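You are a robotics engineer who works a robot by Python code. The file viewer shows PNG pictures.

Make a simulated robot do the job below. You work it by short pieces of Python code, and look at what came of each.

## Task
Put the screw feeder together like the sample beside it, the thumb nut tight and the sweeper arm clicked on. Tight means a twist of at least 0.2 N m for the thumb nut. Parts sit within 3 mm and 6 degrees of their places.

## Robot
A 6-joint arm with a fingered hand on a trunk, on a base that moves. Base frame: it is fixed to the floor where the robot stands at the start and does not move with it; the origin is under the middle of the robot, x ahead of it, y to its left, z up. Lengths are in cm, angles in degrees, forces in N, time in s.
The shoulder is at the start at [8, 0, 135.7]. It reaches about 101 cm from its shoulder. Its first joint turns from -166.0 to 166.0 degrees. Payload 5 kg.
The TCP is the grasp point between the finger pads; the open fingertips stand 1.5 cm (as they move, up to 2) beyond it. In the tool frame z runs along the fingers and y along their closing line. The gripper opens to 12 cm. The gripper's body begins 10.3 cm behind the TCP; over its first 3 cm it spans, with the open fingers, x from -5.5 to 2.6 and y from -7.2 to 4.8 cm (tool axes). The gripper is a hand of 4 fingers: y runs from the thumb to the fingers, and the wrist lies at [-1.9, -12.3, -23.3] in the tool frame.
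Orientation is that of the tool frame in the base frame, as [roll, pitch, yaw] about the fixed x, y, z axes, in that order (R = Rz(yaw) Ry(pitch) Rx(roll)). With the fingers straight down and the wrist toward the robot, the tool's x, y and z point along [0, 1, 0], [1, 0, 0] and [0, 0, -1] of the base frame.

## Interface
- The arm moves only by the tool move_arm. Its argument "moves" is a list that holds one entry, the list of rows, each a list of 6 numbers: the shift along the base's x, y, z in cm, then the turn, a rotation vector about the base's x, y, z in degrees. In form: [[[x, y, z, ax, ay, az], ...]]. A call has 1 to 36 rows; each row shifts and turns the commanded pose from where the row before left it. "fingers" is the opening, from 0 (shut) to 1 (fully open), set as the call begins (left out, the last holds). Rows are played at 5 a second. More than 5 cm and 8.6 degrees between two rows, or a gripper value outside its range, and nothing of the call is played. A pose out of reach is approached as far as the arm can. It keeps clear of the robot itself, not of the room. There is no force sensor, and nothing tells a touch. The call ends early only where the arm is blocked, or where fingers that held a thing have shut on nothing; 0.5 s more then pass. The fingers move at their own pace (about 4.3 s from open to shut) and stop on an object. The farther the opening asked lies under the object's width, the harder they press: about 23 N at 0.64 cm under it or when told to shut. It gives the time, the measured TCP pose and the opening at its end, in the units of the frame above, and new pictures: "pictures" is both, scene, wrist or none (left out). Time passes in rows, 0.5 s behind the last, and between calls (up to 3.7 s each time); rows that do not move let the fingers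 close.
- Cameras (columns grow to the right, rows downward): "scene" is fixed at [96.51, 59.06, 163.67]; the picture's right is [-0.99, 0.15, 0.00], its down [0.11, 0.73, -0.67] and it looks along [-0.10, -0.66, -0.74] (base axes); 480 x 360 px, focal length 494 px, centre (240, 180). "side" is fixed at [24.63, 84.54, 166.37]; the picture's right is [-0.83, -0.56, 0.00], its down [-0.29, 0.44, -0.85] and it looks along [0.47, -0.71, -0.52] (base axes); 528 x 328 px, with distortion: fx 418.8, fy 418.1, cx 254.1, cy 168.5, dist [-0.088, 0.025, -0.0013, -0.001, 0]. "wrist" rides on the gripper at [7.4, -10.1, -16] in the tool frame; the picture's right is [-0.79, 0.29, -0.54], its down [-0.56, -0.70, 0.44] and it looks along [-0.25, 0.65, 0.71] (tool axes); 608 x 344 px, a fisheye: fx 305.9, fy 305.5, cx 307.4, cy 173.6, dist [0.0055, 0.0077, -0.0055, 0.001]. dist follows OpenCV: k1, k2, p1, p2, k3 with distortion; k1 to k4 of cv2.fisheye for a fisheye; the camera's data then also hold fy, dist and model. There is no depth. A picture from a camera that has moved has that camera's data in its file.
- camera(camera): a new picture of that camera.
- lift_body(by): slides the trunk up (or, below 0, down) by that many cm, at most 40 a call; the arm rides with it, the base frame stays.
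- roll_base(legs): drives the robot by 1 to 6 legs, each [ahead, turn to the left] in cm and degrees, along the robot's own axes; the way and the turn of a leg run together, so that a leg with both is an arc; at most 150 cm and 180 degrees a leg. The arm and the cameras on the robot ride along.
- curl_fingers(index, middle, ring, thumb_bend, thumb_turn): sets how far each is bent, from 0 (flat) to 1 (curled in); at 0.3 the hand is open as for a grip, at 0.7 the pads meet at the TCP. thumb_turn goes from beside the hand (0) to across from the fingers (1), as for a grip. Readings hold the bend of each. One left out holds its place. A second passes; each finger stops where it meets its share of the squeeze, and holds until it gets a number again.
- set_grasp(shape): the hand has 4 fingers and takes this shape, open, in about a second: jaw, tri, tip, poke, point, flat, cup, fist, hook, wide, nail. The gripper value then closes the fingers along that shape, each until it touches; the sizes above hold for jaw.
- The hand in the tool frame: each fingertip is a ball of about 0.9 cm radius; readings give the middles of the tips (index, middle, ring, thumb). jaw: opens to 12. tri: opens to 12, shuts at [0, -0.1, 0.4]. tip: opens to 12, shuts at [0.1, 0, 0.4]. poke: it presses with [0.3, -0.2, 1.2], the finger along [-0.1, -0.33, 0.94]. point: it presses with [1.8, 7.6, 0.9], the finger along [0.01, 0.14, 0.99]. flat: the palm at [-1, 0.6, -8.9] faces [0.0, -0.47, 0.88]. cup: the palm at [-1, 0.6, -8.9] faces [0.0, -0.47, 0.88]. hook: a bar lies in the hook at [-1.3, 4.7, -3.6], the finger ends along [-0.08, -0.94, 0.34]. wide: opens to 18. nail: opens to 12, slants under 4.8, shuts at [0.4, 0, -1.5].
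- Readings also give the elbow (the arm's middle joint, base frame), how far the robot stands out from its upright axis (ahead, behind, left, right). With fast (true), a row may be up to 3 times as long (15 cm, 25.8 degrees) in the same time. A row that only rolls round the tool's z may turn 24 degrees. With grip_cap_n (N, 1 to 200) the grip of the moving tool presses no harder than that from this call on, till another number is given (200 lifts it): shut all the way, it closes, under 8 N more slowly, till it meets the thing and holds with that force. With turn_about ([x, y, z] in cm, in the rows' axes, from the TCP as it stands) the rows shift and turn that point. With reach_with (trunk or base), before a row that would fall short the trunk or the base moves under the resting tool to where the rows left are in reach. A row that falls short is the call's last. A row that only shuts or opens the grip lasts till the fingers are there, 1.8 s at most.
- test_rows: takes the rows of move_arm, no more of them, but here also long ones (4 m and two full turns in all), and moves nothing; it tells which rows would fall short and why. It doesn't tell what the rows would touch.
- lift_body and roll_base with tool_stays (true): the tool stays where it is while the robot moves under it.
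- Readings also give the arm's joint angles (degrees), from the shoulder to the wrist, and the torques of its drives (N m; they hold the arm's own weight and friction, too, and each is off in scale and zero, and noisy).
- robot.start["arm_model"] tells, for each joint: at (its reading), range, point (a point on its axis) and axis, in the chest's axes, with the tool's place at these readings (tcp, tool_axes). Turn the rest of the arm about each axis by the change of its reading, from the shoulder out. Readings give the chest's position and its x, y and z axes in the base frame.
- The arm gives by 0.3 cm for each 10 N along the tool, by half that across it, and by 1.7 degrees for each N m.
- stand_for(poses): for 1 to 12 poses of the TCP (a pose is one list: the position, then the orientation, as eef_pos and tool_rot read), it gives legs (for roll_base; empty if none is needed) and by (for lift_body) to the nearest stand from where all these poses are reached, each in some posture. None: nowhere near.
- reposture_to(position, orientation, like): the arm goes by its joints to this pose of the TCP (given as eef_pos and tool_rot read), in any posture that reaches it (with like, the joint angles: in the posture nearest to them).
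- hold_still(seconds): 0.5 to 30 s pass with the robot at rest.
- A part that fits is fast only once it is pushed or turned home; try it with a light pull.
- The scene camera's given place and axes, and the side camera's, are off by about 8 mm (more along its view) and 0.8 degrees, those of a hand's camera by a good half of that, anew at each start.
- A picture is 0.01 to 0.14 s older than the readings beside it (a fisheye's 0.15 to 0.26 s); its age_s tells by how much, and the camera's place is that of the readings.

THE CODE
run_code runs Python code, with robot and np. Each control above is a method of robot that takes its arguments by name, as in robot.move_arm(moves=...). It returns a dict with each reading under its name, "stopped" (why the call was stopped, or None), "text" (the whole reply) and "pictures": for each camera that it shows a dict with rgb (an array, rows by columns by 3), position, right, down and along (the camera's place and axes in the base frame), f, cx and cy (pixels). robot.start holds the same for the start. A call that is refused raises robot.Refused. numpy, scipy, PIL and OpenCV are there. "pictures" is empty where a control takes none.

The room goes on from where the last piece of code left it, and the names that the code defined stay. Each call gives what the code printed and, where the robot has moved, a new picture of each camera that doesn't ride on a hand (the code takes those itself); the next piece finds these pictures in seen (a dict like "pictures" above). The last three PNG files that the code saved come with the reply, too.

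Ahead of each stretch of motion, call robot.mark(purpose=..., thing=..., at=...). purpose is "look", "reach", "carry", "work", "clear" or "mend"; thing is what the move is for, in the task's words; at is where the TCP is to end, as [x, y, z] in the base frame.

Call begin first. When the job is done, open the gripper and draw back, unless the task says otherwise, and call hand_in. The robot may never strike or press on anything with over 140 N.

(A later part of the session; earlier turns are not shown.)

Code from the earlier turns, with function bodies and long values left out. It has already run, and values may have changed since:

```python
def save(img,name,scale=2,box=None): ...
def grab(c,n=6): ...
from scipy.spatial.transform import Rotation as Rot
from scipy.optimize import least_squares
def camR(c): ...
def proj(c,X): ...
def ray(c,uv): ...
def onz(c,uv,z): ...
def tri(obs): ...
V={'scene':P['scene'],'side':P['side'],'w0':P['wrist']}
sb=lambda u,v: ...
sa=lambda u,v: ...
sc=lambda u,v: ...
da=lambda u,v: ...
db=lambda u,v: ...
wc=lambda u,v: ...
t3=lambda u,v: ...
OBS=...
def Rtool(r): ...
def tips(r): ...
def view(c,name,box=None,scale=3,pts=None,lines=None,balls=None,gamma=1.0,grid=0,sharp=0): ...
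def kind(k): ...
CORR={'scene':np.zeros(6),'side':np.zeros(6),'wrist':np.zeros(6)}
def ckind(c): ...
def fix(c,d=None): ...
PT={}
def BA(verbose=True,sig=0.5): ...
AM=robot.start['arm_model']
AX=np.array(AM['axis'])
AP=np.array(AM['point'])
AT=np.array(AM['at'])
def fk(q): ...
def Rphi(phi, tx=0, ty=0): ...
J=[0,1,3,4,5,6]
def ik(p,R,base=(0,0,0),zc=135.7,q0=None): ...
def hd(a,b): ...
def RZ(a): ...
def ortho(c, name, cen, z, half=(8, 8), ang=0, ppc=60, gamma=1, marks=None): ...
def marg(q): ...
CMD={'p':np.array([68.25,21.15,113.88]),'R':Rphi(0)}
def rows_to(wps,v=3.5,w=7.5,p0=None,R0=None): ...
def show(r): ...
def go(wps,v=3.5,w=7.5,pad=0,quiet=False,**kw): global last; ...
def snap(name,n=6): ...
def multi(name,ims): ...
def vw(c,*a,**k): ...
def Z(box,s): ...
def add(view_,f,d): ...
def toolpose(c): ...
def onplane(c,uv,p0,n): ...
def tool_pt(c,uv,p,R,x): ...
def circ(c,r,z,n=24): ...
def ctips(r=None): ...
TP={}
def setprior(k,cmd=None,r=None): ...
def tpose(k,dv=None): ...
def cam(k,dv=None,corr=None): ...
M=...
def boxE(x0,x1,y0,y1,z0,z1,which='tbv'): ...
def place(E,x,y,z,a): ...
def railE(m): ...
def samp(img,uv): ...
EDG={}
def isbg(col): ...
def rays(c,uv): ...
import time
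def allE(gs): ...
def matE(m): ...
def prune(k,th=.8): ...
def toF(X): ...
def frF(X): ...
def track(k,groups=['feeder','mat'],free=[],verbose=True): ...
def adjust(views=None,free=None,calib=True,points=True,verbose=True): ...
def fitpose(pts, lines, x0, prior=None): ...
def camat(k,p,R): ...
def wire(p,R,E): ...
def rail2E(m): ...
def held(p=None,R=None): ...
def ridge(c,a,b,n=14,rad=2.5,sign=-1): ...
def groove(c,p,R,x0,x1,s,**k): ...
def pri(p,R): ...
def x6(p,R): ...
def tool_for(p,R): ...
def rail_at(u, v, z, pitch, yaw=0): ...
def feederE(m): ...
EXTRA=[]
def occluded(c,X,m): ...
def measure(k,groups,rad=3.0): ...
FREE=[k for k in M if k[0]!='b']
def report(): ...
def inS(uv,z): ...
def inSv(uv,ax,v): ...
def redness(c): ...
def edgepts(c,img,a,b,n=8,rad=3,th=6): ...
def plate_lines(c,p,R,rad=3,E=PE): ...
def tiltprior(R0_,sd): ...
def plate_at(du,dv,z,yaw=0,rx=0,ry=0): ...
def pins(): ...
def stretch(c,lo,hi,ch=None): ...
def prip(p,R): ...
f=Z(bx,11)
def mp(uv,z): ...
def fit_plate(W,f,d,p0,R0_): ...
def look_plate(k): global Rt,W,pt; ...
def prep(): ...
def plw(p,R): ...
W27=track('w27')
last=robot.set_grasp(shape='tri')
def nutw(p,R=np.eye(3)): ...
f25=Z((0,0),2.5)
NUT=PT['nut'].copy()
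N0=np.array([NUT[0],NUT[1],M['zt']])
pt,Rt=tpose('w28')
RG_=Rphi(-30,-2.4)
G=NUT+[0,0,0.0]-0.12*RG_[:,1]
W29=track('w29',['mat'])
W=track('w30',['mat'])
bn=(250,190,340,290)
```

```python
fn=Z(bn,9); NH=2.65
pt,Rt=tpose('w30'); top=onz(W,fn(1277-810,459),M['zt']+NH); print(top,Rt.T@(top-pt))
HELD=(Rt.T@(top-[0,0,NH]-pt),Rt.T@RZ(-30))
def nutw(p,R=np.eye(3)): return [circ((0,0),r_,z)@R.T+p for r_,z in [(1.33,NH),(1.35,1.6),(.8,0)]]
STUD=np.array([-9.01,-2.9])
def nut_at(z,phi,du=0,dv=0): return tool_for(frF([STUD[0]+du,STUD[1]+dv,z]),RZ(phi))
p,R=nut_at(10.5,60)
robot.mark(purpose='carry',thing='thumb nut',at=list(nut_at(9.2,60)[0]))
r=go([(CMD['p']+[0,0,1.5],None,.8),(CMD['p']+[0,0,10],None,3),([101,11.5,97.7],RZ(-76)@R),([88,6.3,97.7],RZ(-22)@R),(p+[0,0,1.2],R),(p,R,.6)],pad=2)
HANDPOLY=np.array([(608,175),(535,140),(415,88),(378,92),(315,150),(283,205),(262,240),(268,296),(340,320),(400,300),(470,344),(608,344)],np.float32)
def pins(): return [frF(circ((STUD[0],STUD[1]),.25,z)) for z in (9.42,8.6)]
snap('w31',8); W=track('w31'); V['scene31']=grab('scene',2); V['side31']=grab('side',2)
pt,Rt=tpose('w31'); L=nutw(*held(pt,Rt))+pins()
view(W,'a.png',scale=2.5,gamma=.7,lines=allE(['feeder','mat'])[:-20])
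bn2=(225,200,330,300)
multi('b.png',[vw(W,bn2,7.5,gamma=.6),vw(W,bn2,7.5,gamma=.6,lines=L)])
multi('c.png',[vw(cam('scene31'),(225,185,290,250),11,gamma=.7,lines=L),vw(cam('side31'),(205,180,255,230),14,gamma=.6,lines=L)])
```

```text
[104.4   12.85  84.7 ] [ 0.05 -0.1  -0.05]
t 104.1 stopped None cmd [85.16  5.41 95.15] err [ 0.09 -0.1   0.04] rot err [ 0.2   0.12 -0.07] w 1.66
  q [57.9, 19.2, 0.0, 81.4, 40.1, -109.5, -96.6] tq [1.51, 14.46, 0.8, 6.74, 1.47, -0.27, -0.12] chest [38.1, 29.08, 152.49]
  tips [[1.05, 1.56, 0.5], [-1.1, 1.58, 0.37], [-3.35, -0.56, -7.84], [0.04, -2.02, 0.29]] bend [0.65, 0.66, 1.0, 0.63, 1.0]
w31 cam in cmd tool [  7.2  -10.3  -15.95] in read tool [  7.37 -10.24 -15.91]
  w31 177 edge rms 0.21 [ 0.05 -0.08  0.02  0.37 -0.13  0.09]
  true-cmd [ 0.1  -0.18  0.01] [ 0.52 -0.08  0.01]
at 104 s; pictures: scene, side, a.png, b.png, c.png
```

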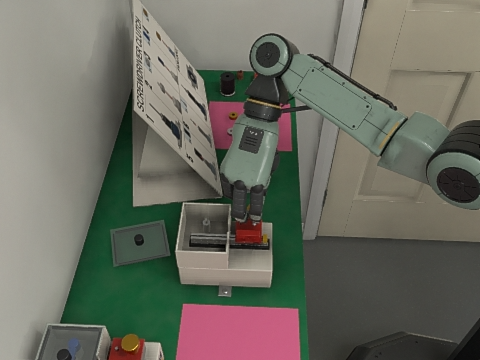

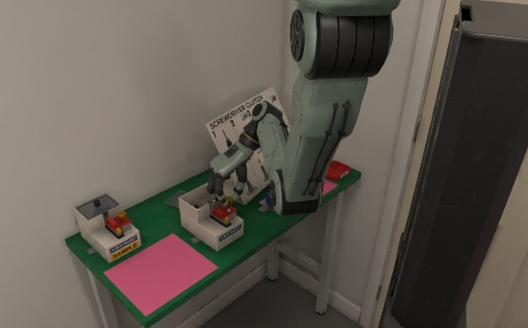

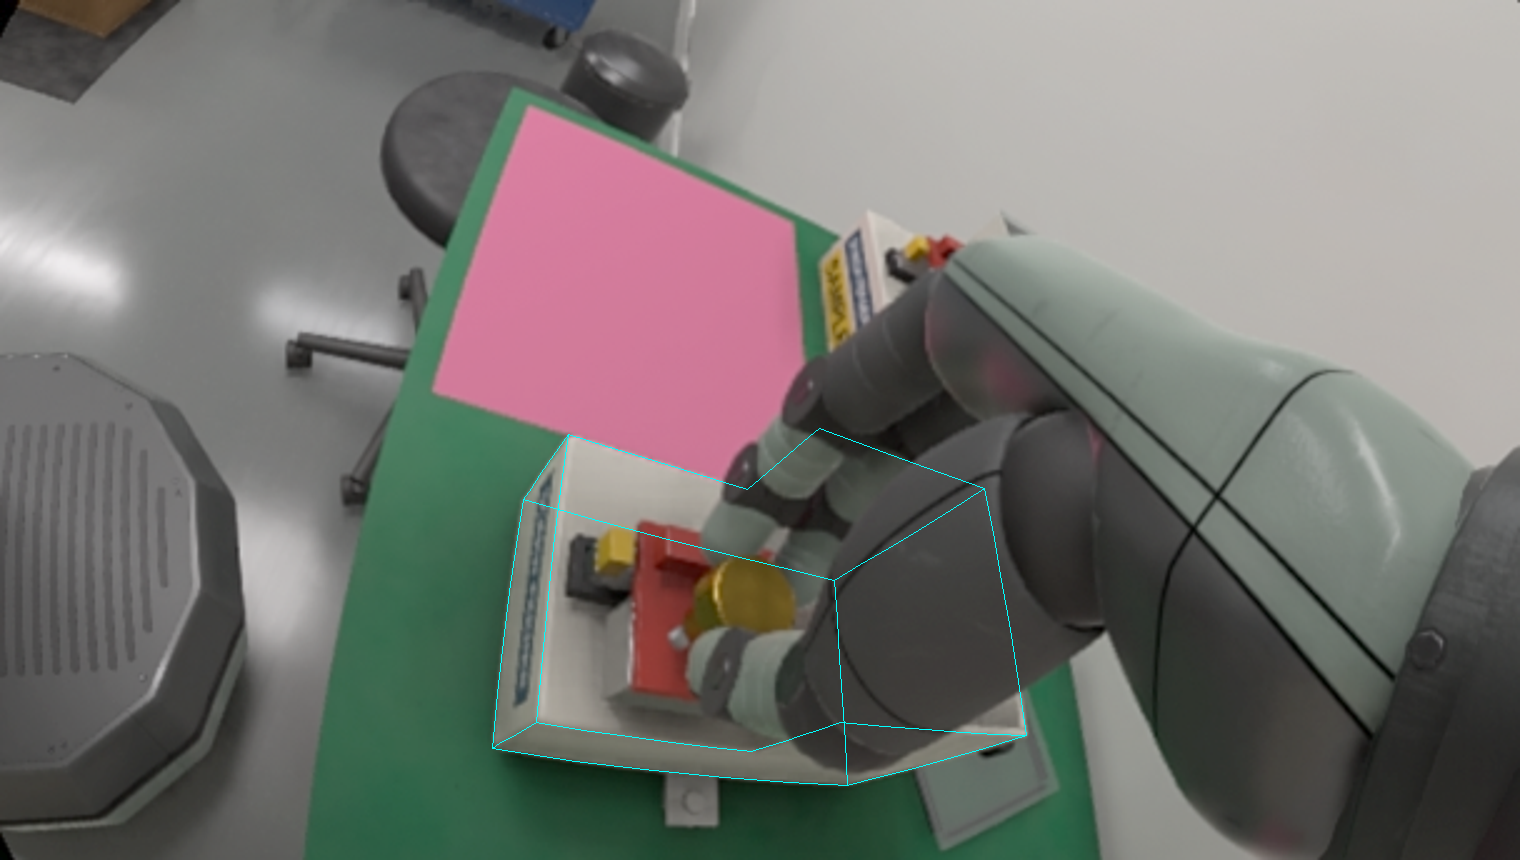

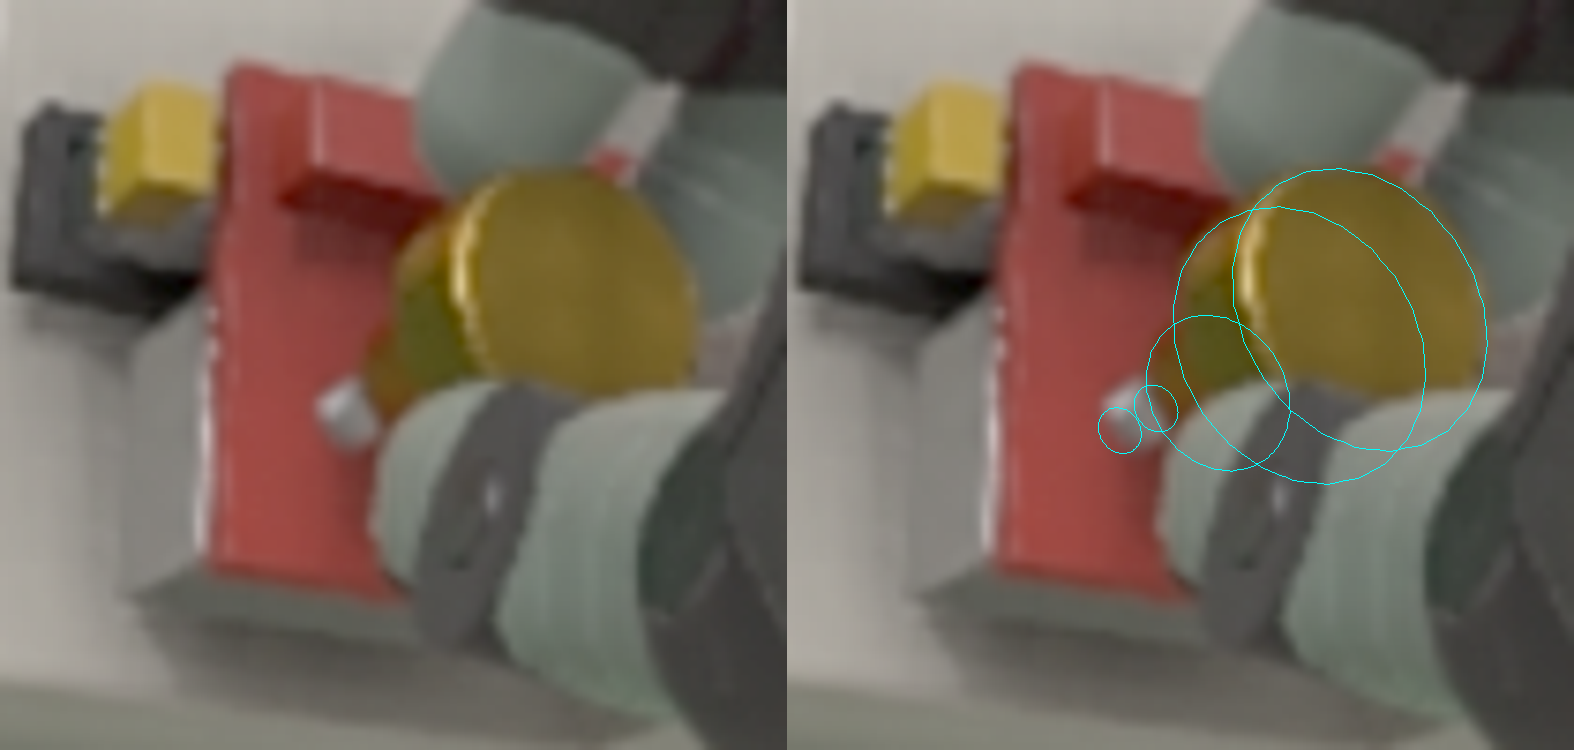

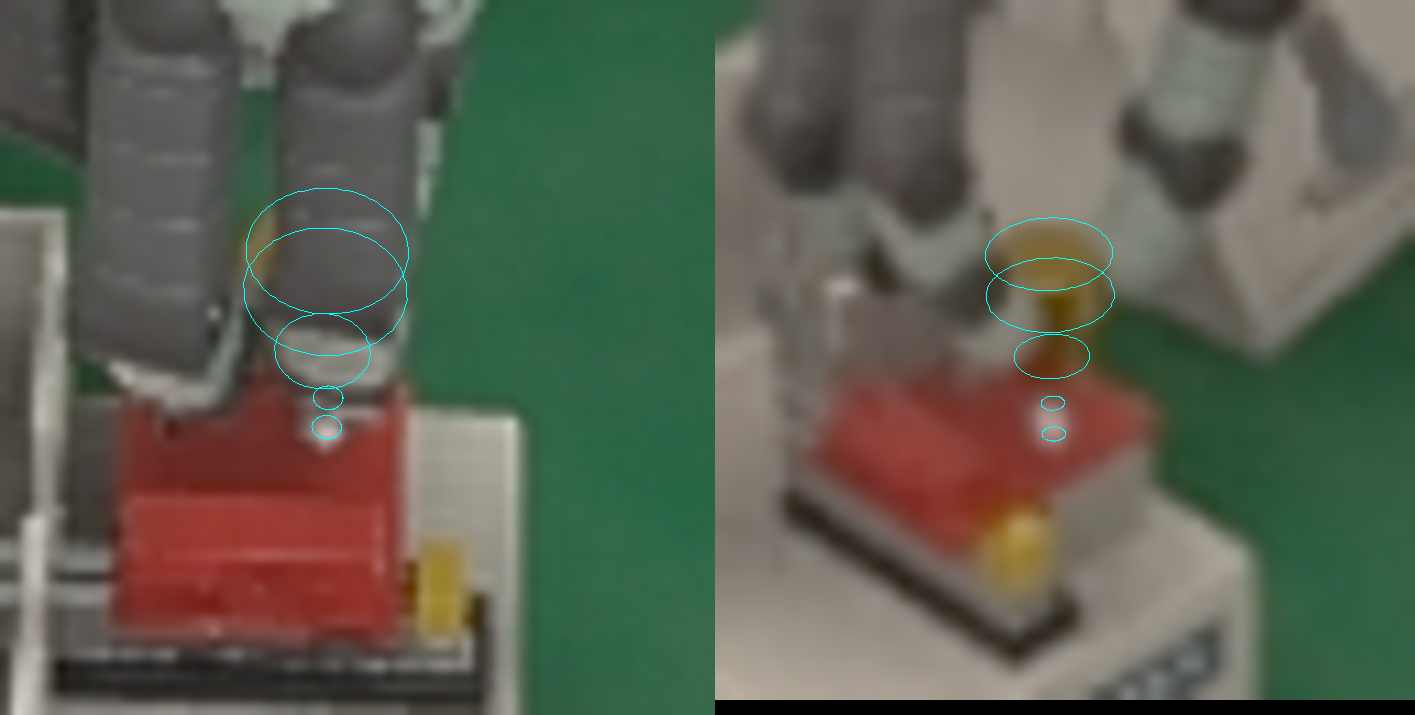

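```python
add('w31',f25,{'m_fr':(432,391),'m_fl':(529,104),'m_bl':(795,222),'lid1':(942,852),'lid2':(1060,790)})
for k in ['w20','w21','w22','w29','w30','w24','w25','w18','w6','w12']:
    if k in ['w30']: SAVE30=tpose(k)
    TP.pop(k,None); EDG.pop(k,None)
    for o in OBS.values(): o.pop(k,None)
for k in ['lid4','rib_a','rib_d','pc_b']: OBS.pop(k,None)
old=CORR['wrist'].copy(); W30=W30 if 'W30' in globals() else None
topc=camR(camat('w30',*SAVE30)).T@(top-camat('w30',*SAVE30)['position'])
t=time.time(); adjust(free=FREE); print(time.time()-t)
W=cam('w31'); pt,Rt=tpose('w31'); print(pt-CMD['p'])
print('nut top',toF(W['position']+camR(W)@topc),'rigid bottom',toF(held(pt,Rt)[0]))
for k in ['stud','dowel','post','ped','nut']: print(k,toF(PT[k]))
def pins(r=.28): return [frF(circ((STUD[0],STUD[1]),r,z)) for z in (9.45,8.62)]
b3=(258,215,323,270)
multi('b.png',[vw(W,b3,12,gamma=.6),vw(W,b3,12,gamma=.6,lines=nutw(*held(pt,Rt))+pins())])
```

```text
scene 200 edge rms 0.2 None
  side 110 edge rms 0.12 None
  w0 120 edge rms 0.15 [ 0.03 -0.05  0.13 -0.04 -0.   -0.04]
  w2 240 edge rms 0.16 [ 0.04 -0.08 -0.    0.1   0.11  0.04]
  w4 127 edge rms 0.13 [0.01 0.1  0.17 0.28 0.03 0.02]
  w8 112 edge rms 0.12 [-0.08  0.05  0.07  0.06 -0.04  0.02]
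  w10 103 edge rms 0.14 [-0.05  0.   -0.01  0.02  0.03  0.02]
  w13 182 edge rms 0.13 [ 0.07  0.15 -0.    0.01  0.07 -0.16]
  w14 196 edge rms 0.12 [-0.06 -0.   -0.04 -0.03  0.04 -0.07]
  w15 108 edge rms 0.13 [-0.02 -0.03  0.    0.04  0.04 -0.07]
  w16 94 edge rms 0.13 [-0.02  0.05  0.04  0.02 -0.01 -0.01]
  w17 82 edge rms 0.16 [ 0.03 -0.01 -0.03 -0.   -0.04  0.04]
  w19 19 edge rms 0.05 [ 0.01 -0.06 -0.06  0.03 -0.01  0.08]
  w23 123 edge rms 0.12 [ 0.03 -0.03 -0.    0.02  0.1   0.02]
  w26 121 edge rms 0.12 [-0.01 -0.03 -0.04 -0.01  0.01 -0.01]
  w27 120 edge rms 0.17 [-0.01  0.03 -0.04 -0.03 -0.03  0.02]
  w28 32 edge rms 0.1 [-0.02  0.14  0.01 -0.01 -0.    0.  ]
  w31 177 edge rms 0.2 [ 0.04 -0.05  0.01  0.34 -0.1   0.05]
{'fx': 94.44, 'fy': 6.54, 'fa': -10.67, 'zt': 82.05, 'hu': 4.49, 'hv': 5.46, 'uf': -12.4, 'hb': 5.85, 'hh': 10.96, 'cu0': -11.87, 'cu1': 2.94, 'cv': 1.01, 'ch': 0.8, 'rx': 75.96, 'ry': -14.55, 'ra': 76.59, 'rl': 7.0, 'rw': 0.62, 'rh': 1.95, 'mu0': -9.2, 'mu1': 11.84, 'mv0': -10.79, 'mv1': 13.25, 'ma': -10.59, 'r2x': 76.24, 'r2y': -10.31, 'r2a': 76.24, 'cz': 5.93, 'ct': 0.33, 'cvo': -0.01}
{'scene': array([ 0.45, -0.12, -1.04, -0.06, -0.12, -0.79]), 'side': array([ 0.54, -0.13, -0.22,  0.07,  0.38, -0.  ]), 'wrist': array([ 0.49, -0.29, -0.14, -0.04, -0.04,  0.81])}
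5.698055982589722
[ 0.09 -0.16  0.  ]
nut top [-8.88 -3.06 13.15] rigid bottom [-8.87 -3.02 10.5 ]
stud [-9.02 -2.73  9.56]
dowel [-6.44 -2.79  9.16]
post [ 0.03 -2.94  9.34]
ped [ 0.04 -2.92  8.44]
nut [8.8  7.95 2.67]
at 104 s; pictures: b.png
```

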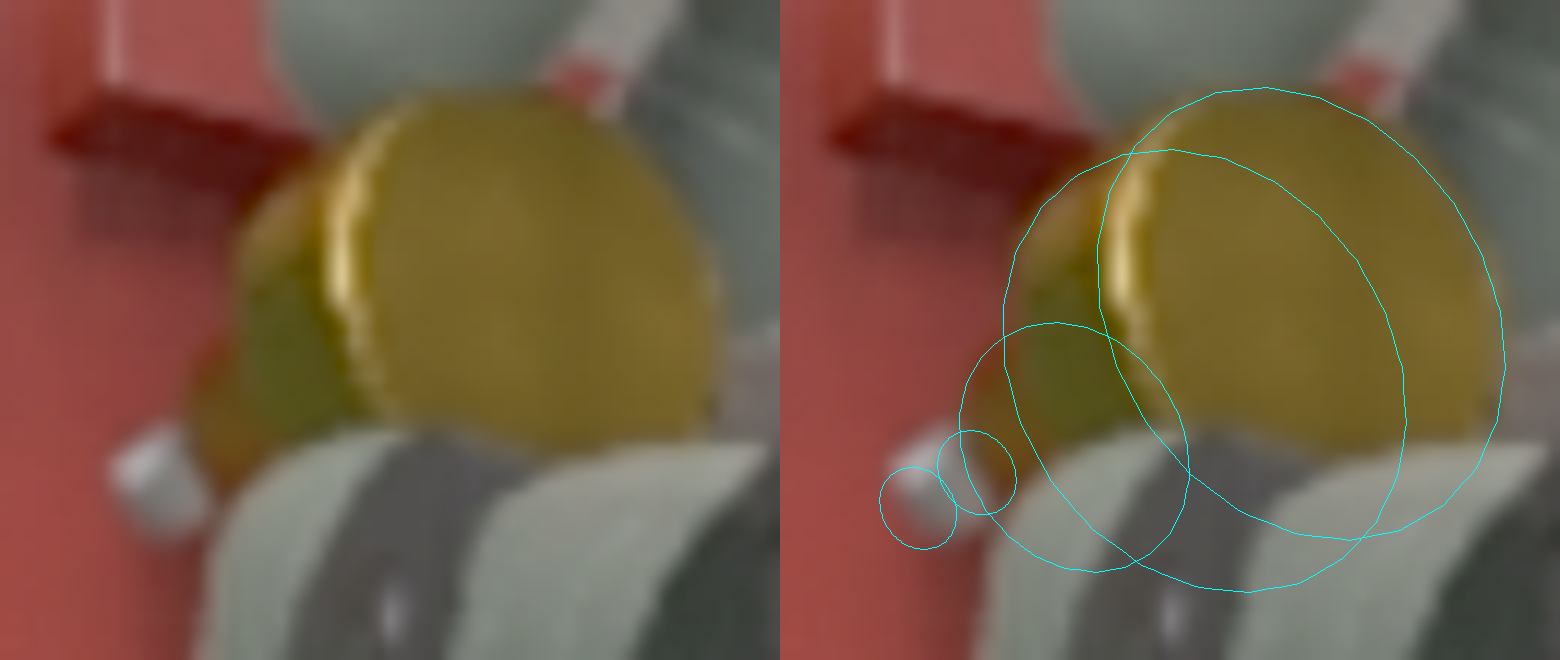

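```python
STUD=np.array([-9.0,-2.88]); CMD['p']=pt.copy(); CMD['R']=Rot.from_matrix([Rt,Rtool(last)]).mean().as_matrix()
def look_nut(k,groups=['feeder','mat']):
    global W,pt,Rt
    snap(k,6); W=track(k,groups); pt,Rt=tpose(k); print('rigid bottom',toF(held(pt,Rt)[0]))
    return vw(W,b3,12,gamma=.6,lines=nutw(*held(pt,Rt))+pins())
r=go([nut_at(9.75,60)+(.3,)],pad=2); i1=look_nut('w32')
e=toF(held(pt,Rt)[0])[:2]-STUD; print('offset',e)
CMD['p']=CMD['p']+RZ(M['fa'])@np.r_[e,0]*.8
r=go([nut_at(9.6,60)+(.3,),nut_at(9.15,60)+(.15,)],pad=2); i2=look_nut('w33')
multi('a.png',[i1,i2])
L=nutw(*held(pt,Rt))+pins()
multi('c.png',[vw(fix(grab('scene',2)),(225,185,290,250),9,gamma=.7,lines=L),vw(fix(grab('side',2)),(205,180,255,230),12,gamma=.6,lines=L)])
```

```text
t 105.2 stopped None cmd [85.15  5.44 94.4 ] err [ 0.05 -0.02  0.05] rot err [-0.16  0.1  -0.07] w 1.66
  q [57.7, 18.7, 0.0, 81.1, 39.5, -108.6, -97.2] tq [1.57, 14.02, 0.52, 6.6, 1.52, -0.28, -0.25] chest [38.11, 29.08, 152.49]
  tips [[1.05, 1.56, 0.5], [-1.1, 1.58, 0.37], [-3.35, -0.56, -7.84], [0.04, -2.02, 0.29]] bend [0.65, 0.66, 1.0, 0.63, 1.0]
w32 cam in cmd tool [  7.47 -10.17 -16.  ] in read tool [  7.51 -10.23 -15.92]
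  w32 158 edge rms 0.18 [-0.02 -0.    0.05  0.04 -0.03 -0.04]
  true-cmd [-0.03 -0.03  0.05] [-0.05  0.01 -0.1 ]
rigid bottom [-9.02 -2.92  9.8 ]
offset [-0.02 -0.04]
t 106.5 stopped None cmd [85.15  5.44 93.8 ] err [-0.    0.01  0.18] rot err [-0.16  0.1  -0.07] w 1.66
  q [57.7, 18.6, 0.0, 80.3, 39.3, -107.9, -97.7] tq [1.53, 14.08, 0.67, 5.8, 1.47, -0.31, -0.19] chest [38.09, 29.01, 152.55]
  tips [[1.05, 1.56, 0.5], [-1.1, 1.58, 0.37], [-3.35, -0.56, -7.84], [0.04, -2.02, 0.29]] bend [0.65, 0.66, 1.0, 0.63, 1.0]
w33 cam in cmd tool [  7.32 -10.17 -16.15] in read tool [  7.3  -10.25 -15.94]
  w33 156 edge rms 0.19 [-0.02  0.02  0.04  0.06 -0.08 -0.03]
  true-cmd [-0.01 -0.03  0.12] [-0.05 -0.01 -0.11]
rigid bottom [-9.   -2.92  9.27]
at 107 s; pictures: scene, side, a.png, c.png
```

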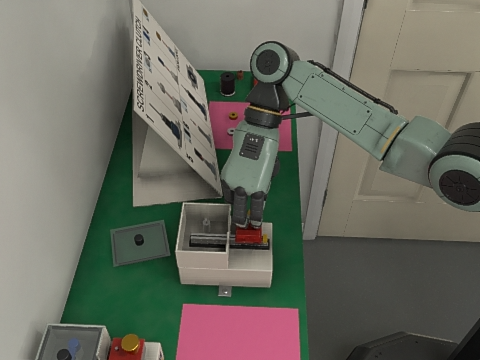

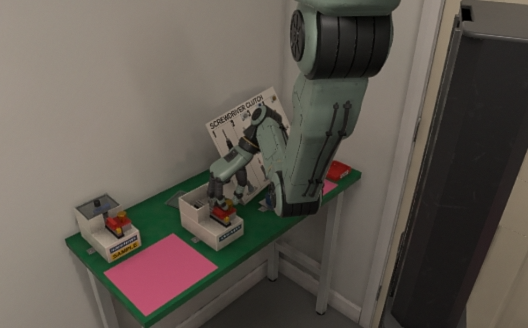

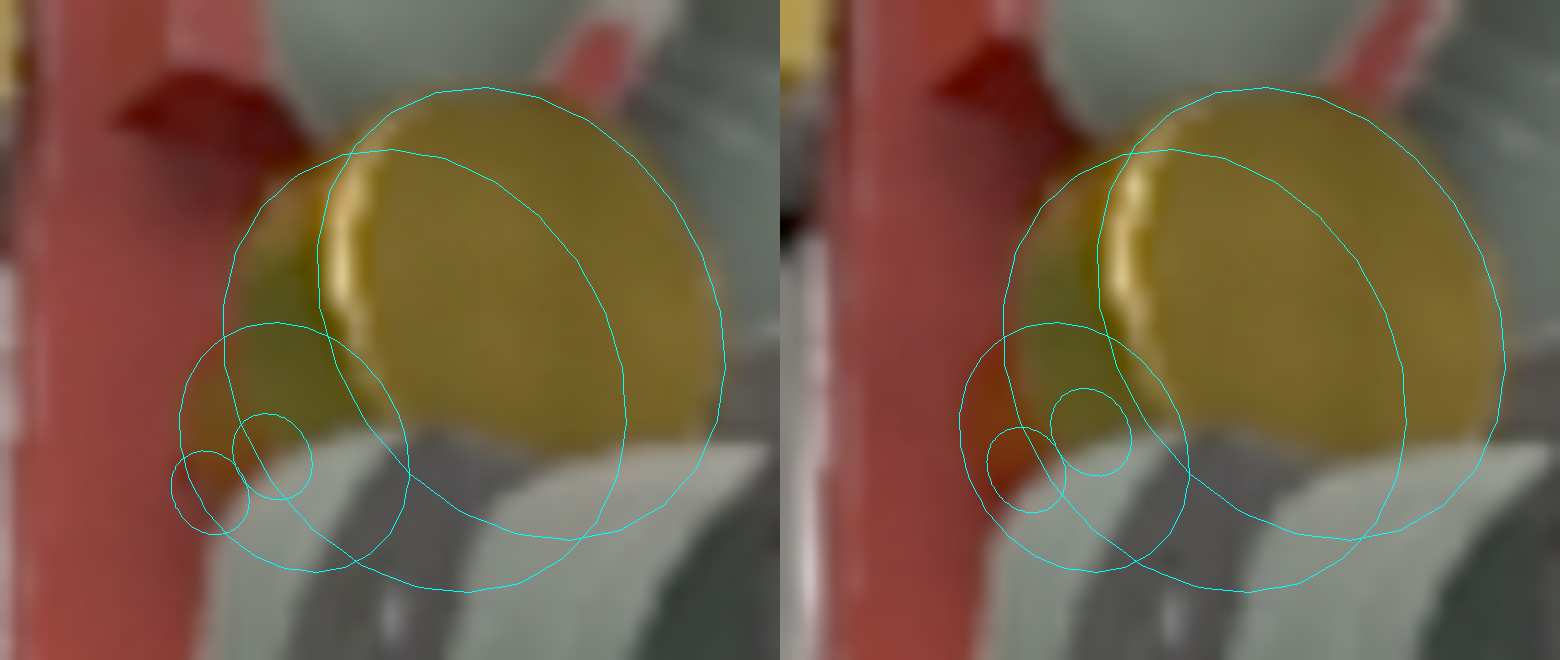

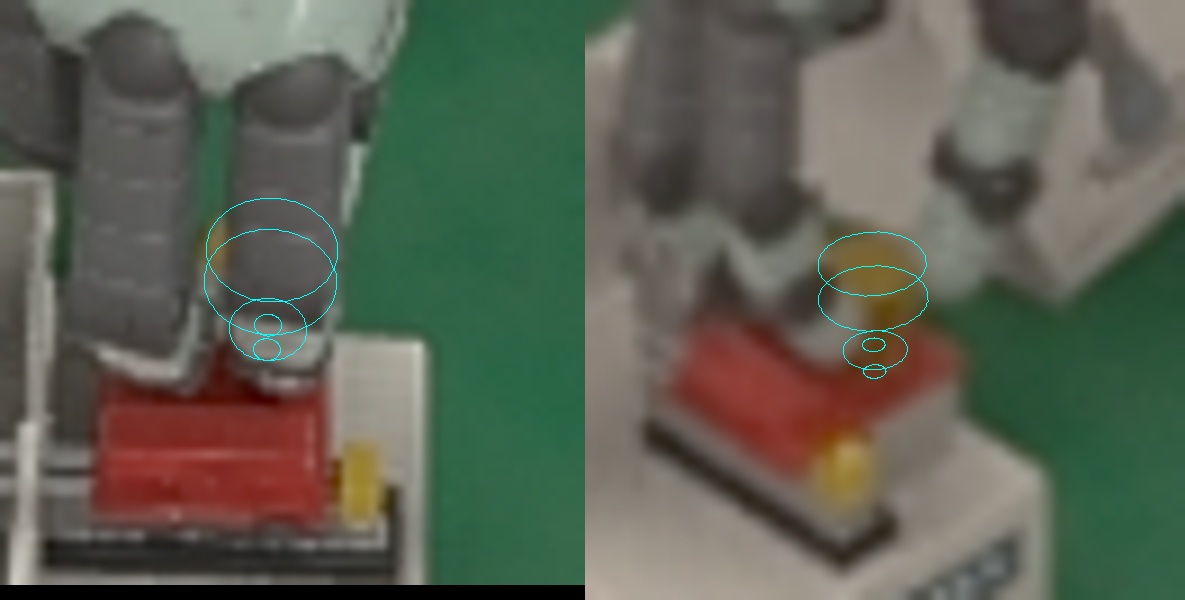

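```python
robot.mark(purpose='work',thing='thumb nut',at=list(nut_at(9.05,-120)[0]))
def turn(z0,z1,a0,a1,step=8.3,**kw):
    n=int(np.ceil(abs(a1-a0)/step))
    return go([nut_at(z0+(z1-z0)*i/n,a0+(a1-a0)*i/n) for i in range(1,n+1)],w=step+.2,**kw)
r=turn(9.15,9.03,60,-120,pad=2)
i1=look_nut('w34')
multi('a.png',[i1,vw(W,(130,100,400,344),3,gamma=.7,lines=allE(['feeder'])[:-16])])
```

```text
t 111.5 stopped None cmd [84.96  5.31 93.68] err [0.18 0.08 0.07] rot err [-0.11 -0.17 -0.07] w 1.66
  q [26.2, 11.3, 0.0, 90.5, -40.3, -107.7, 93.7] tq [3.21, 8.19, 0.34, 4.94, -1.71, -0.73, -0.4] chest [38.05, 29.06, 152.55]
  tips [[1.01, 1.34, 0.52], [-1.12, 1.48, 0.38], [-3.35, -0.56, -7.84], [0.0, -2.18, 0.32]] bend [0.66, 0.67, 1.0, 0.62, 1.0]
w34 cam in cmd tool [  7.43  -9.91 -16.01] in read tool [  7.36  -9.77 -15.91]
  w34 100 edge rms 0.15 [ 0.06  0.04  0.05 -0.01  0.07 -0.02]
  true-cmd [0.1  0.01 0.05] [-0.09 -0.06 -0.1 ]
rigid bottom [-8.9  -2.86  9.08]
at 112 s; pictures: scene, side, a.png
```

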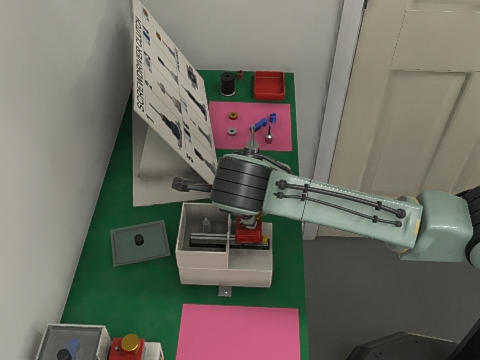

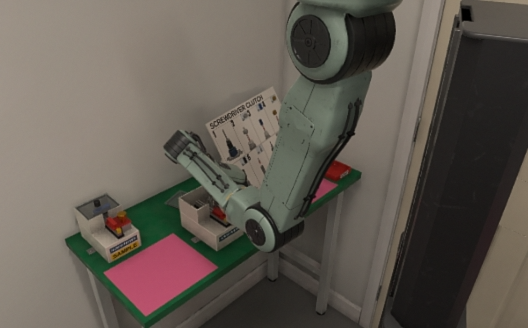

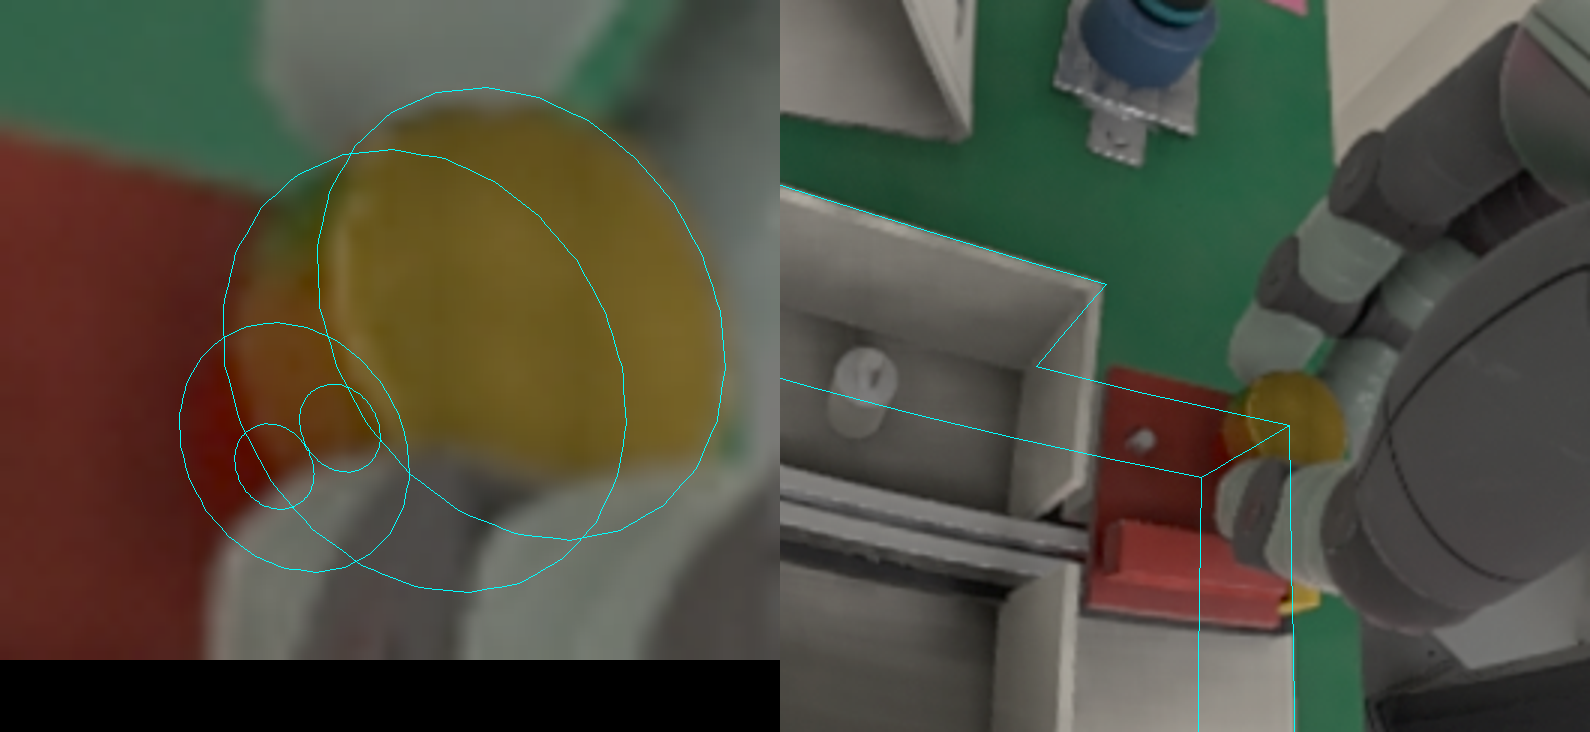

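```python
r=go([nut_at(9.45,-120)+(.25,)],pad=1)
i2=look_nut('w35'); multi('a.png',[i1,i2])
```

```text
t 112.2 stopped None cmd [84.96  5.31 94.1 ] err [-0.    0.12 -0.26] rot err [ 0.13  0.03 -0.17] w 1.66
  q [26.2, 11.3, 0.0, 90.7, -40.3, -108.2, 93.4] tq [2.34, 11.12, 0.6, 6.76, -2.19, -0.76, -0.25] chest [38.05, 29.03, 152.65]
  tips [[1.08, 1.46, 0.47], [-1.12, 1.48, 0.38], [-3.35, -0.56, -7.84], [0.0, -2.18, 0.32]] bend [0.66, 0.67, 1.0, 0.62, 1.0]
w35 cam in cmd tool [  7.47 -10.09 -15.67] in read tool [  7.47 -10.03 -15.92]
  w35 99 edge rms 0.14 [ 0.08  0.   -0.11  0.    0.23 -0.2 ]
  true-cmd [ 0.07  0.04 -0.29] [ 0.08  0.27 -0.34]
rigid bottom [-8.95 -2.82  9.16]
at 112 s; pictures: scene, side, a.png
```

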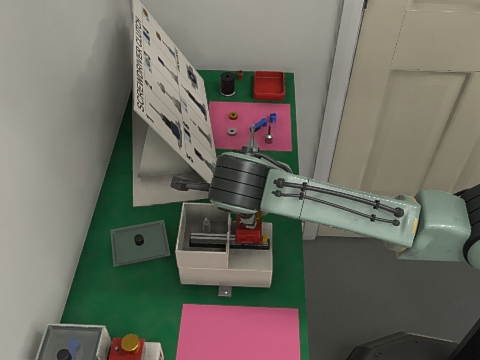

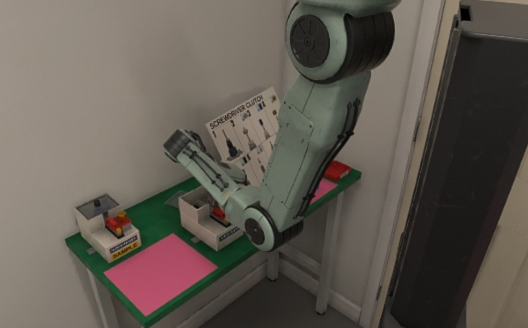

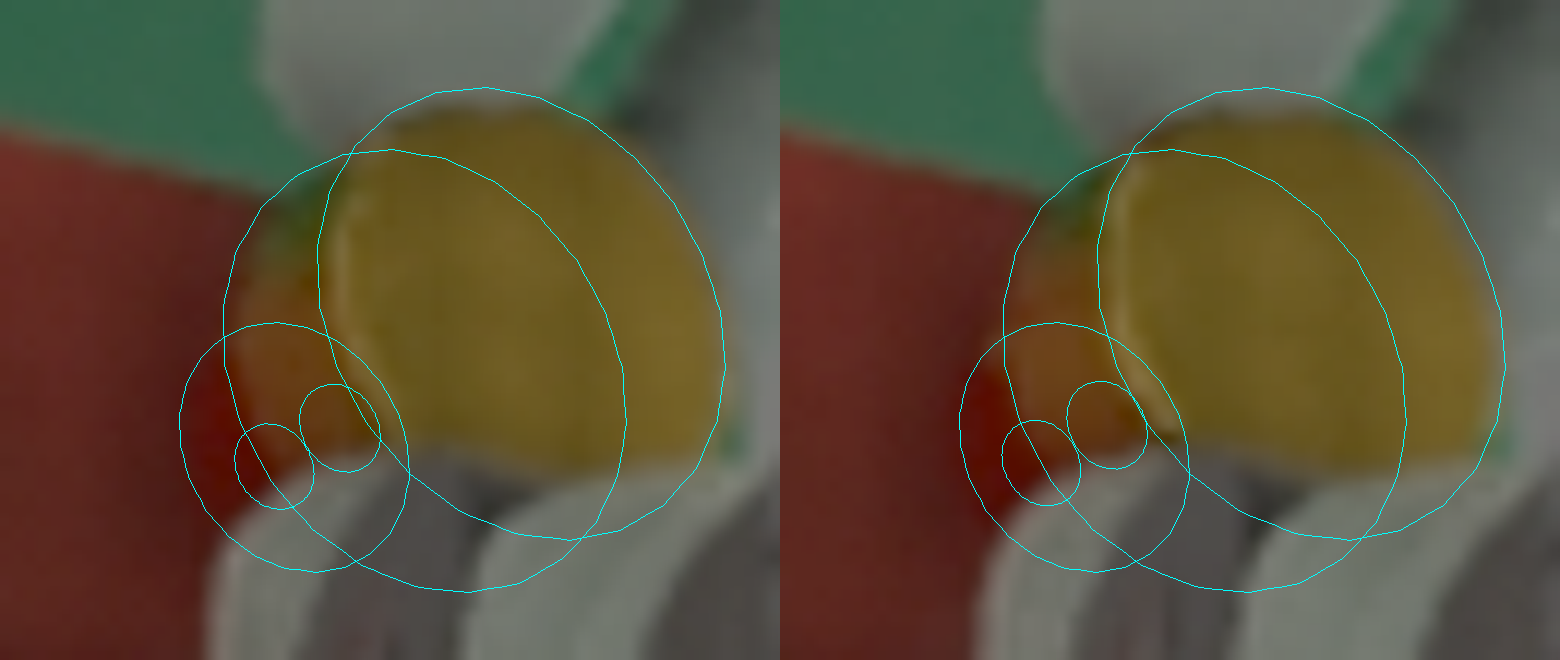

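```python
def nut_top(k,z0):
    c=cam(k); a=c['rgb'].astype(np.float32); img=(a[...,0]*.5+a[...,1]*.5-a[...,2])
    cen=frF([STUD[0],STUD[1],z0+NH]); d=cen-c['position']; a0=np.arctan2(d[1],d[0]); out=[]
    for t in a0+np.radians(np.linspace(-65,65,22)):
        e=np.array([np.cos(t),np.sin(t),0]); tt=np.array([-e[1],e[0],0])
        out+=edgepts(c,img,cen+1.3*e,cen+1.3*e+.01*tt,1,5,3)
    def f(x):
        Q=np.array([onz(c,uv,cen[2]+x[0]) for uv in out]); return np.linalg.norm(Q[:,:2]-cen[:2]-x[1]*np.array([-np.sin(a0),np.cos(a0)]),axis=1)-1.3
    s=least_squares(f,[0,0],loss='soft_l1',f_scale=.03); print(k,'nut bottom z',round(z0+s.x[0],3),'side',round(s.x[1],2),len(out)); return z0+s.x[0]
r=go([nut_at(9.08,-120)+(.5,)],quiet=True)
r=go([],pad=1,fingers=.3)
i1=look_nut('w36'); nut_top('w36',9.08)
r=turn(9.08,9.05,-120,60,step=15,fast=True,pad=2)
i2=look_nut('w37'); nut_top('w37',9.08)
multi('a.png',[i1,i2])
```

```text
t 114.3 stopped None cmd [84.96  5.31 93.73] err [-0.02  0.12 -0.04] rot err [0.26 0.07 0.03] w 3.64
  q [26.3, 11.2, 0.0, 90.4, -40.2, -107.8, 93.4] tq [1.53, 12.18, 0.82, 6.39, -1.52, 0.0, -0.18] chest [38.1, 28.99, 152.65]
  tips [[1.07, 2.72, 0.5], [-1.14, 2.84, 0.48], [-3.28, -0.93, -6.58], [0.04, -2.82, 0.38]] bend [0.58, 0.58, 0.95, 0.58, 1.0]
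w36 cam in cmd tool [  7.4  -10.08 -16.01] in read tool [  7.43 -10.04 -16.04]
  w36 100 edge rms 0.14 [-0.01  0.   -0.08  0.01  0.27 -0.13]
  true-cmd [-0.02  0.04 -0.11] [ 0.18  0.3  -0.08]
rigid bottom [-9.05 -2.84  8.97]
w36 nut bottom z 9.029 side -0.0 22
t 117.7 stopped None cmd [85.15  5.44 93.7 ] err [-0.01  0.09  0.03] rot err [-0.2   0.24  0.43] w 3.63
  q [57.6, 18.7, 0.0, 79.8, 39.2, -107.9, -98.2] tq [1.11, 14.7, -0.08, 6.35, 1.32, -0.31, -0.15] chest [38.11, 28.97, 152.65]
  tips [[1.07, 2.72, 0.5], [-1.14, 2.84, 0.48], [-3.23, -0.76, -6.55], [0.04, -2.82, 0.38]] bend [0.58, 0.58, 0.95, 0.58, 1.0]
w37 cam in cmd tool [  7.41 -10.1  -16.08] in read tool [  7.47 -10.2  -15.98]
  w37 158 edge rms 0.2 [-0.02 -0.01  0.04  0.08 -0.15  0.09]
  true-cmd [-0.05  0.02  0.05] [-0.03 -0.04  0.3 ]
rigid bottom [-9.05 -2.87  9.1 ]
w37 nut bottom z 9.279 side 0.03 22
at 118 s; pictures: scene, side, a.png
```

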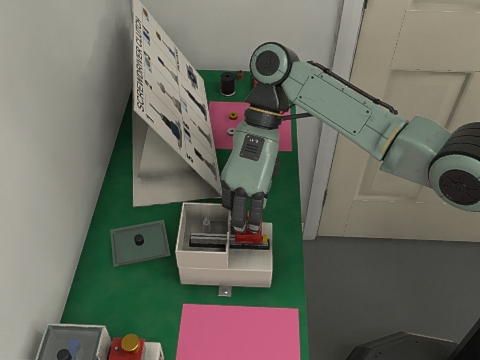

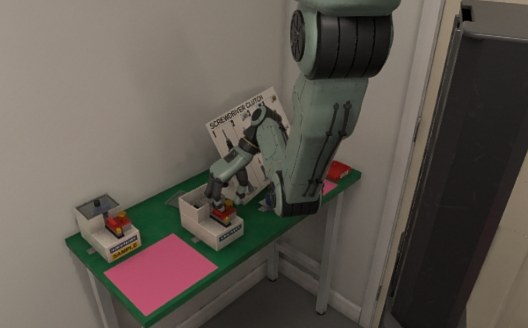

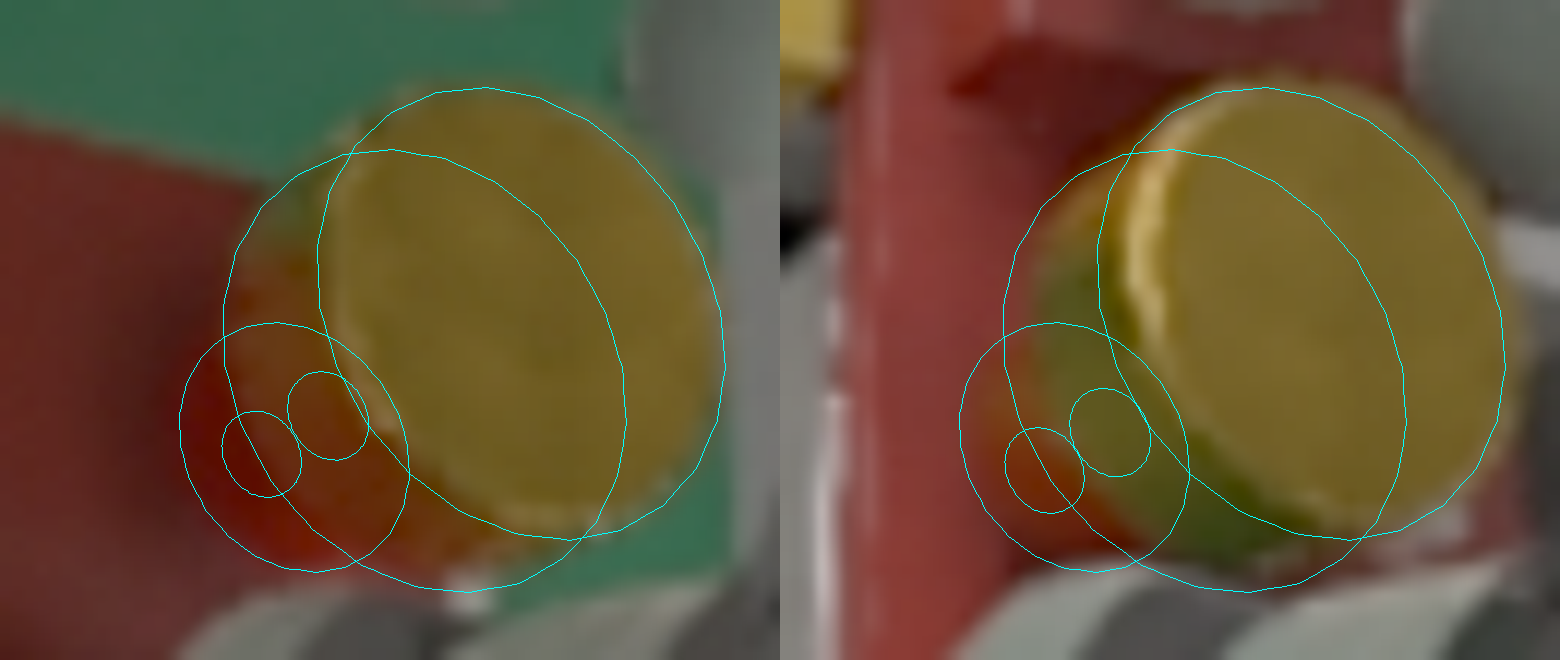

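```python
STUD=np.array([-8.95,-2.85])
r=go([nut_at(9.13,60)],pad=1,fingers=0,grip_cap_n=13)
r=turn(9.13,9.01,60,-120)
r=go([],pad=1,fingers=.3)
i1=look_nut('w38'); nut_top('w36',9.05); nut_top('w38',9.0)
multi('a.png',[i1])
```

```text
t 119.8 stopped None cmd [85.21  5.46 93.78] err [ 0.14  0.2  -0.09] rot err [-0.15  0.32  0.33] w 1.85
  q [57.5, 18.7, 0.0, 79.9, 39.2, -107.8, -97.9] tq [1.67, 14.75, 0.29, 6.42, 1.43, -0.29, -0.16] chest [38.11, 28.99, 152.65]
  tips [[1.23, 1.48, 0.53], [-1.23, 1.43, 0.41], [-3.25, -0.86, -7.35], [-0.01, -2.05, 0.31]] bend [0.66, 0.67, 0.99, 0.62, 1.0]
t 124.7 stopped None cmd [85.02  5.34 93.66] err [ 0.08 -0.03 -0.01] rot err [-0.25 -0.21 -0.07] w 1.49
  q [26.1, 11.1, 0.0, 90.5, -40.4, -107.6, 93.9] tq [2.46, 9.01, 0.14, 4.29, -0.96, -0.62, -0.42] chest [38.12, 28.99, 152.65]
  tips [[1.05, 1.42, 0.5], [-1.23, 1.43, 0.41], [-3.26, -0.44, -7.86], [-0.11, -2.15, 0.29]] bend [0.66, 0.67, 1.0, 0.62, 1.0]
t 126.4 stopped None cmd [85.02  5.34 93.66] err [-0.12  0.13 -0.09] rot err [0.26 0.07 0.13] w 3.69
  q [26.3, 11.1, 0.0, 90.2, -40.1, -107.5, 93.5] tq [1.45, 12.36, 0.55, 6.15, -1.43, -0.01, -0.13] chest [38.09, 29.0, 152.65]
  tips [[1.12, 2.71, 0.54], [-1.26, 2.69, 0.46], [-3.37, -0.82, -6.69], [0.0, -2.82, 0.37]] bend [0.58, 0.58, 0.95, 0.58, 1.0]
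w38 cam in cmd tool [  7.22 -10.03 -15.85] in read tool [  7.37 -10.01 -15.93]
  w38 99 edge rms 0.13 [ 0.01 -0.03 -0.15  0.    0.26 -0.08]
  true-cmd [-0.09  0.04 -0.23] [ 0.16  0.3  -0.03]
rigid bottom [-9.06 -2.82  8.78]
w36 nut bottom z 9.098 side -0.01 22
w38 nut bottom z 9.046 side -0.03 22
at 126 s; pictures: scene, side, a.png
```

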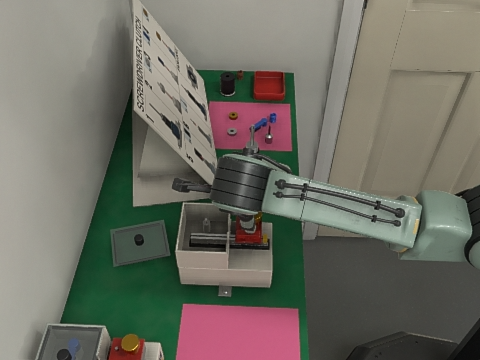

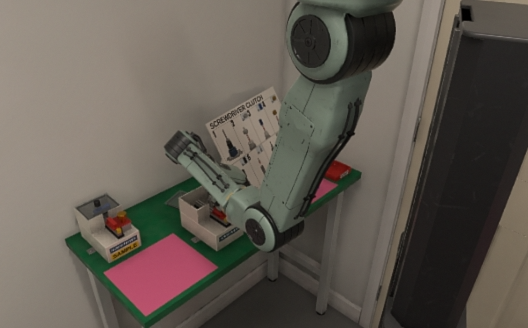

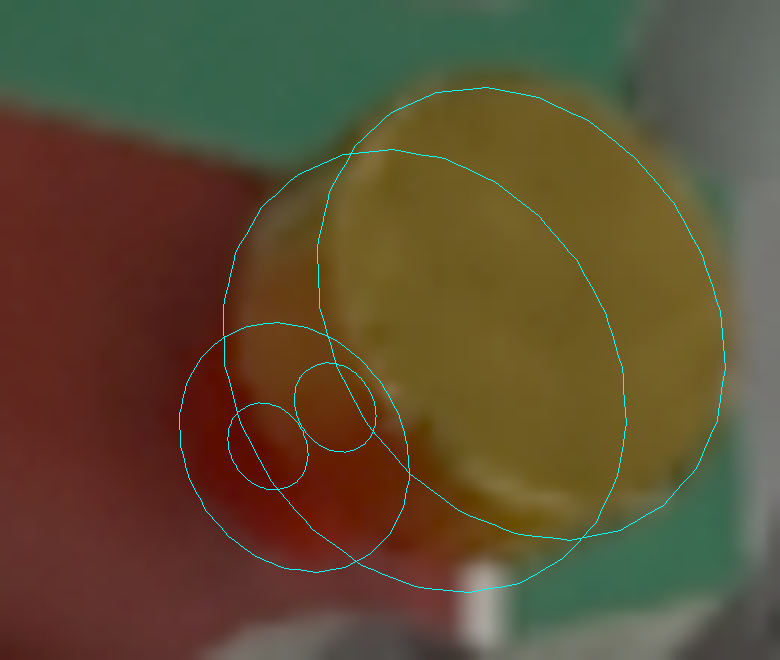

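```python
def jac(q,pw,heading=10.27):
    R=np.eye(3); t=np.zeros(3); ax=[]; ps=[]
    for i in range(7):
        if i==2: continue
        a=AX[i]/np.linalg.norm(AX[i]); ax.append(R@a); ps.append(R@AP[i]+t)
        Ri=Rot.from_rotvec(a*np.radians(q[i]-AT[i])).as_matrix(); t=t+R@(AP[i]-Ri@AP[i]); R=R@Ri
    p=R@np.array(AM['tcp'])+t
    return np.array([np.r_[RZ(heading)@np.cross(a,(p-o)/100),RZ(heading)@a] for a,o in zip(ax,ps)])
def wrench(rs,r0s,pri=[8,8,8,.08,.08,1]):
    d=np.mean([r['joint torques'] for r in rs],0)[J]-np.mean([r['joint torques'] for r in r0s],0)[J]
    Jm=jac(rs[0]['joint angles'],None); sd=np.array([.4,.6,.35,.13,.12,.05])*np.sqrt(1/len(rs)+1/len(r0s))
    A=Jm/sd[:,None]; C=np.linalg.inv(A.T@A+np.diag(1/np.array(pri,float)**2)); w=C@A.T@(d/sd)
    print('   hand exerts F',w[:3],'M',w[3:],'sd',np.sqrt(np.diag(C))); return w
def twist(r):
    t=np.array(r['fingertips']); d=(t[0]+t[1])/2-t[3]; return np.degrees(np.arctan2(d[0],d[1]))
ZN=9.05; NS=38
def stroke(cap=13):
    global ZN,NS
    z=toF(held()[0])[2]
    turn(z,ZN+.03,-120,60,step=15,fast=True,quiet=True)
    go([],pad=1,fingers=0,grip_cap_n=cap,quiet=True)
    ra=turn(ZN+.03,ZN+.1,60,-120,quiet=True); show(ra); print('   finger twist',round(twist(ra),1))
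    if ra['stopped']: return None
    rb=go([],pad=1,fingers=.3,quiet=True); w=wrench([ra],[rb])
    NS+=1; im=look_nut('w%d'%NS); z=nut_top('w%d'%NS,ZN); ZN=min(ZN,(z+ZN-.05)/2); return im,w,twist(ra)
ims=[]
for i in range(2):
    o=stroke()
    if o is None: break
    ims.append(o[0])
    if abs(o[2])>6: break
multi('a.png',ims)
```

```text
t 136.0 stopped None cmd [85.02  5.34 93.8 ] err [ 0.11  0.12 -0.21] rot err [-0.01 -0.81  0.03] w 1.55
  q [26.3, 10.9, 0.0, 90.7, -40.1, -107.1, 94.1] tq [3.03, 12.25, 0.53, 7.08, -2.62, -0.1, -0.17] chest [38.14, 29.14, 152.65]
  tips [[1.1, 1.53, 0.48], [-1.14, 1.56, 0.44], [-3.3, -0.48, -7.8], [-0.12, -2.12, 0.4]] bend [0.66, 0.66, 1.0, 0.64, 1.0]
   finger twist 1.6
   hand exerts F [-1.87 -2.76  3.08] M [ 0. -0. -0.] sd [0.66 0.88 1.15 0.08 0.08 0.1 ]
w39 cam in cmd tool [  7.36  -9.98 -15.95] in read tool [  7.54 -10.   -16.16]
  w39 99 edge rms 0.15 [-0.02 -0.05 -0.09 -0.01  0.32 -0.14]
  true-cmd [-0.03 -0.02 -0.24] [ 0.2   0.05 -0.08]
rigid bottom [-8.98 -2.86  8.91]
w39 nut bottom z 9.027 side -0.03 22
t 147.6 stopped None cmd [85.02  5.34 93.77] err [ 0.06  0.09 -0.31] rot err [ 0.15 -0.32  0.23] w 1.79
  q [26.4, 10.9, 0.0, 90.5, -40.1, -107.2, 93.6] tq [2.34, 11.66, 0.2, 6.45, -1.71, -0.4, -0.29] chest [38.22, 28.94, 152.64]
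  tips [[1.15, 1.39, 0.52], [-1.06, 1.47, 0.43], [-3.31, -0.48, -7.74], [-0.1, -2.25, 0.35]] bend [0.66, 0.67, 1.0, 0.61, 1.0]
   finger twist 2.3
   hand exerts F [-1.73 -0.21  1.68] M [ 0.02 -0.01  0.06] sd [0.66 0.87 1.15 0.08 0.08 0.1 ]
w40 cam in cmd tool [  7.2  -10.09 -15.92] in read tool [  7.28 -10.03 -16.19]
  w40 99 edge rms 0.13 [-0.08 -0.07 -0.1  -0.02  0.26  0.01]
  true-cmd [-0.11 -0.02 -0.25] [0.16 0.17 0.26]
rigid bottom [-9.06 -2.88  8.87]
w40 nut bottom z 8.967 side -0.03 22
at 149 s; pictures: scene, side, a.png
```

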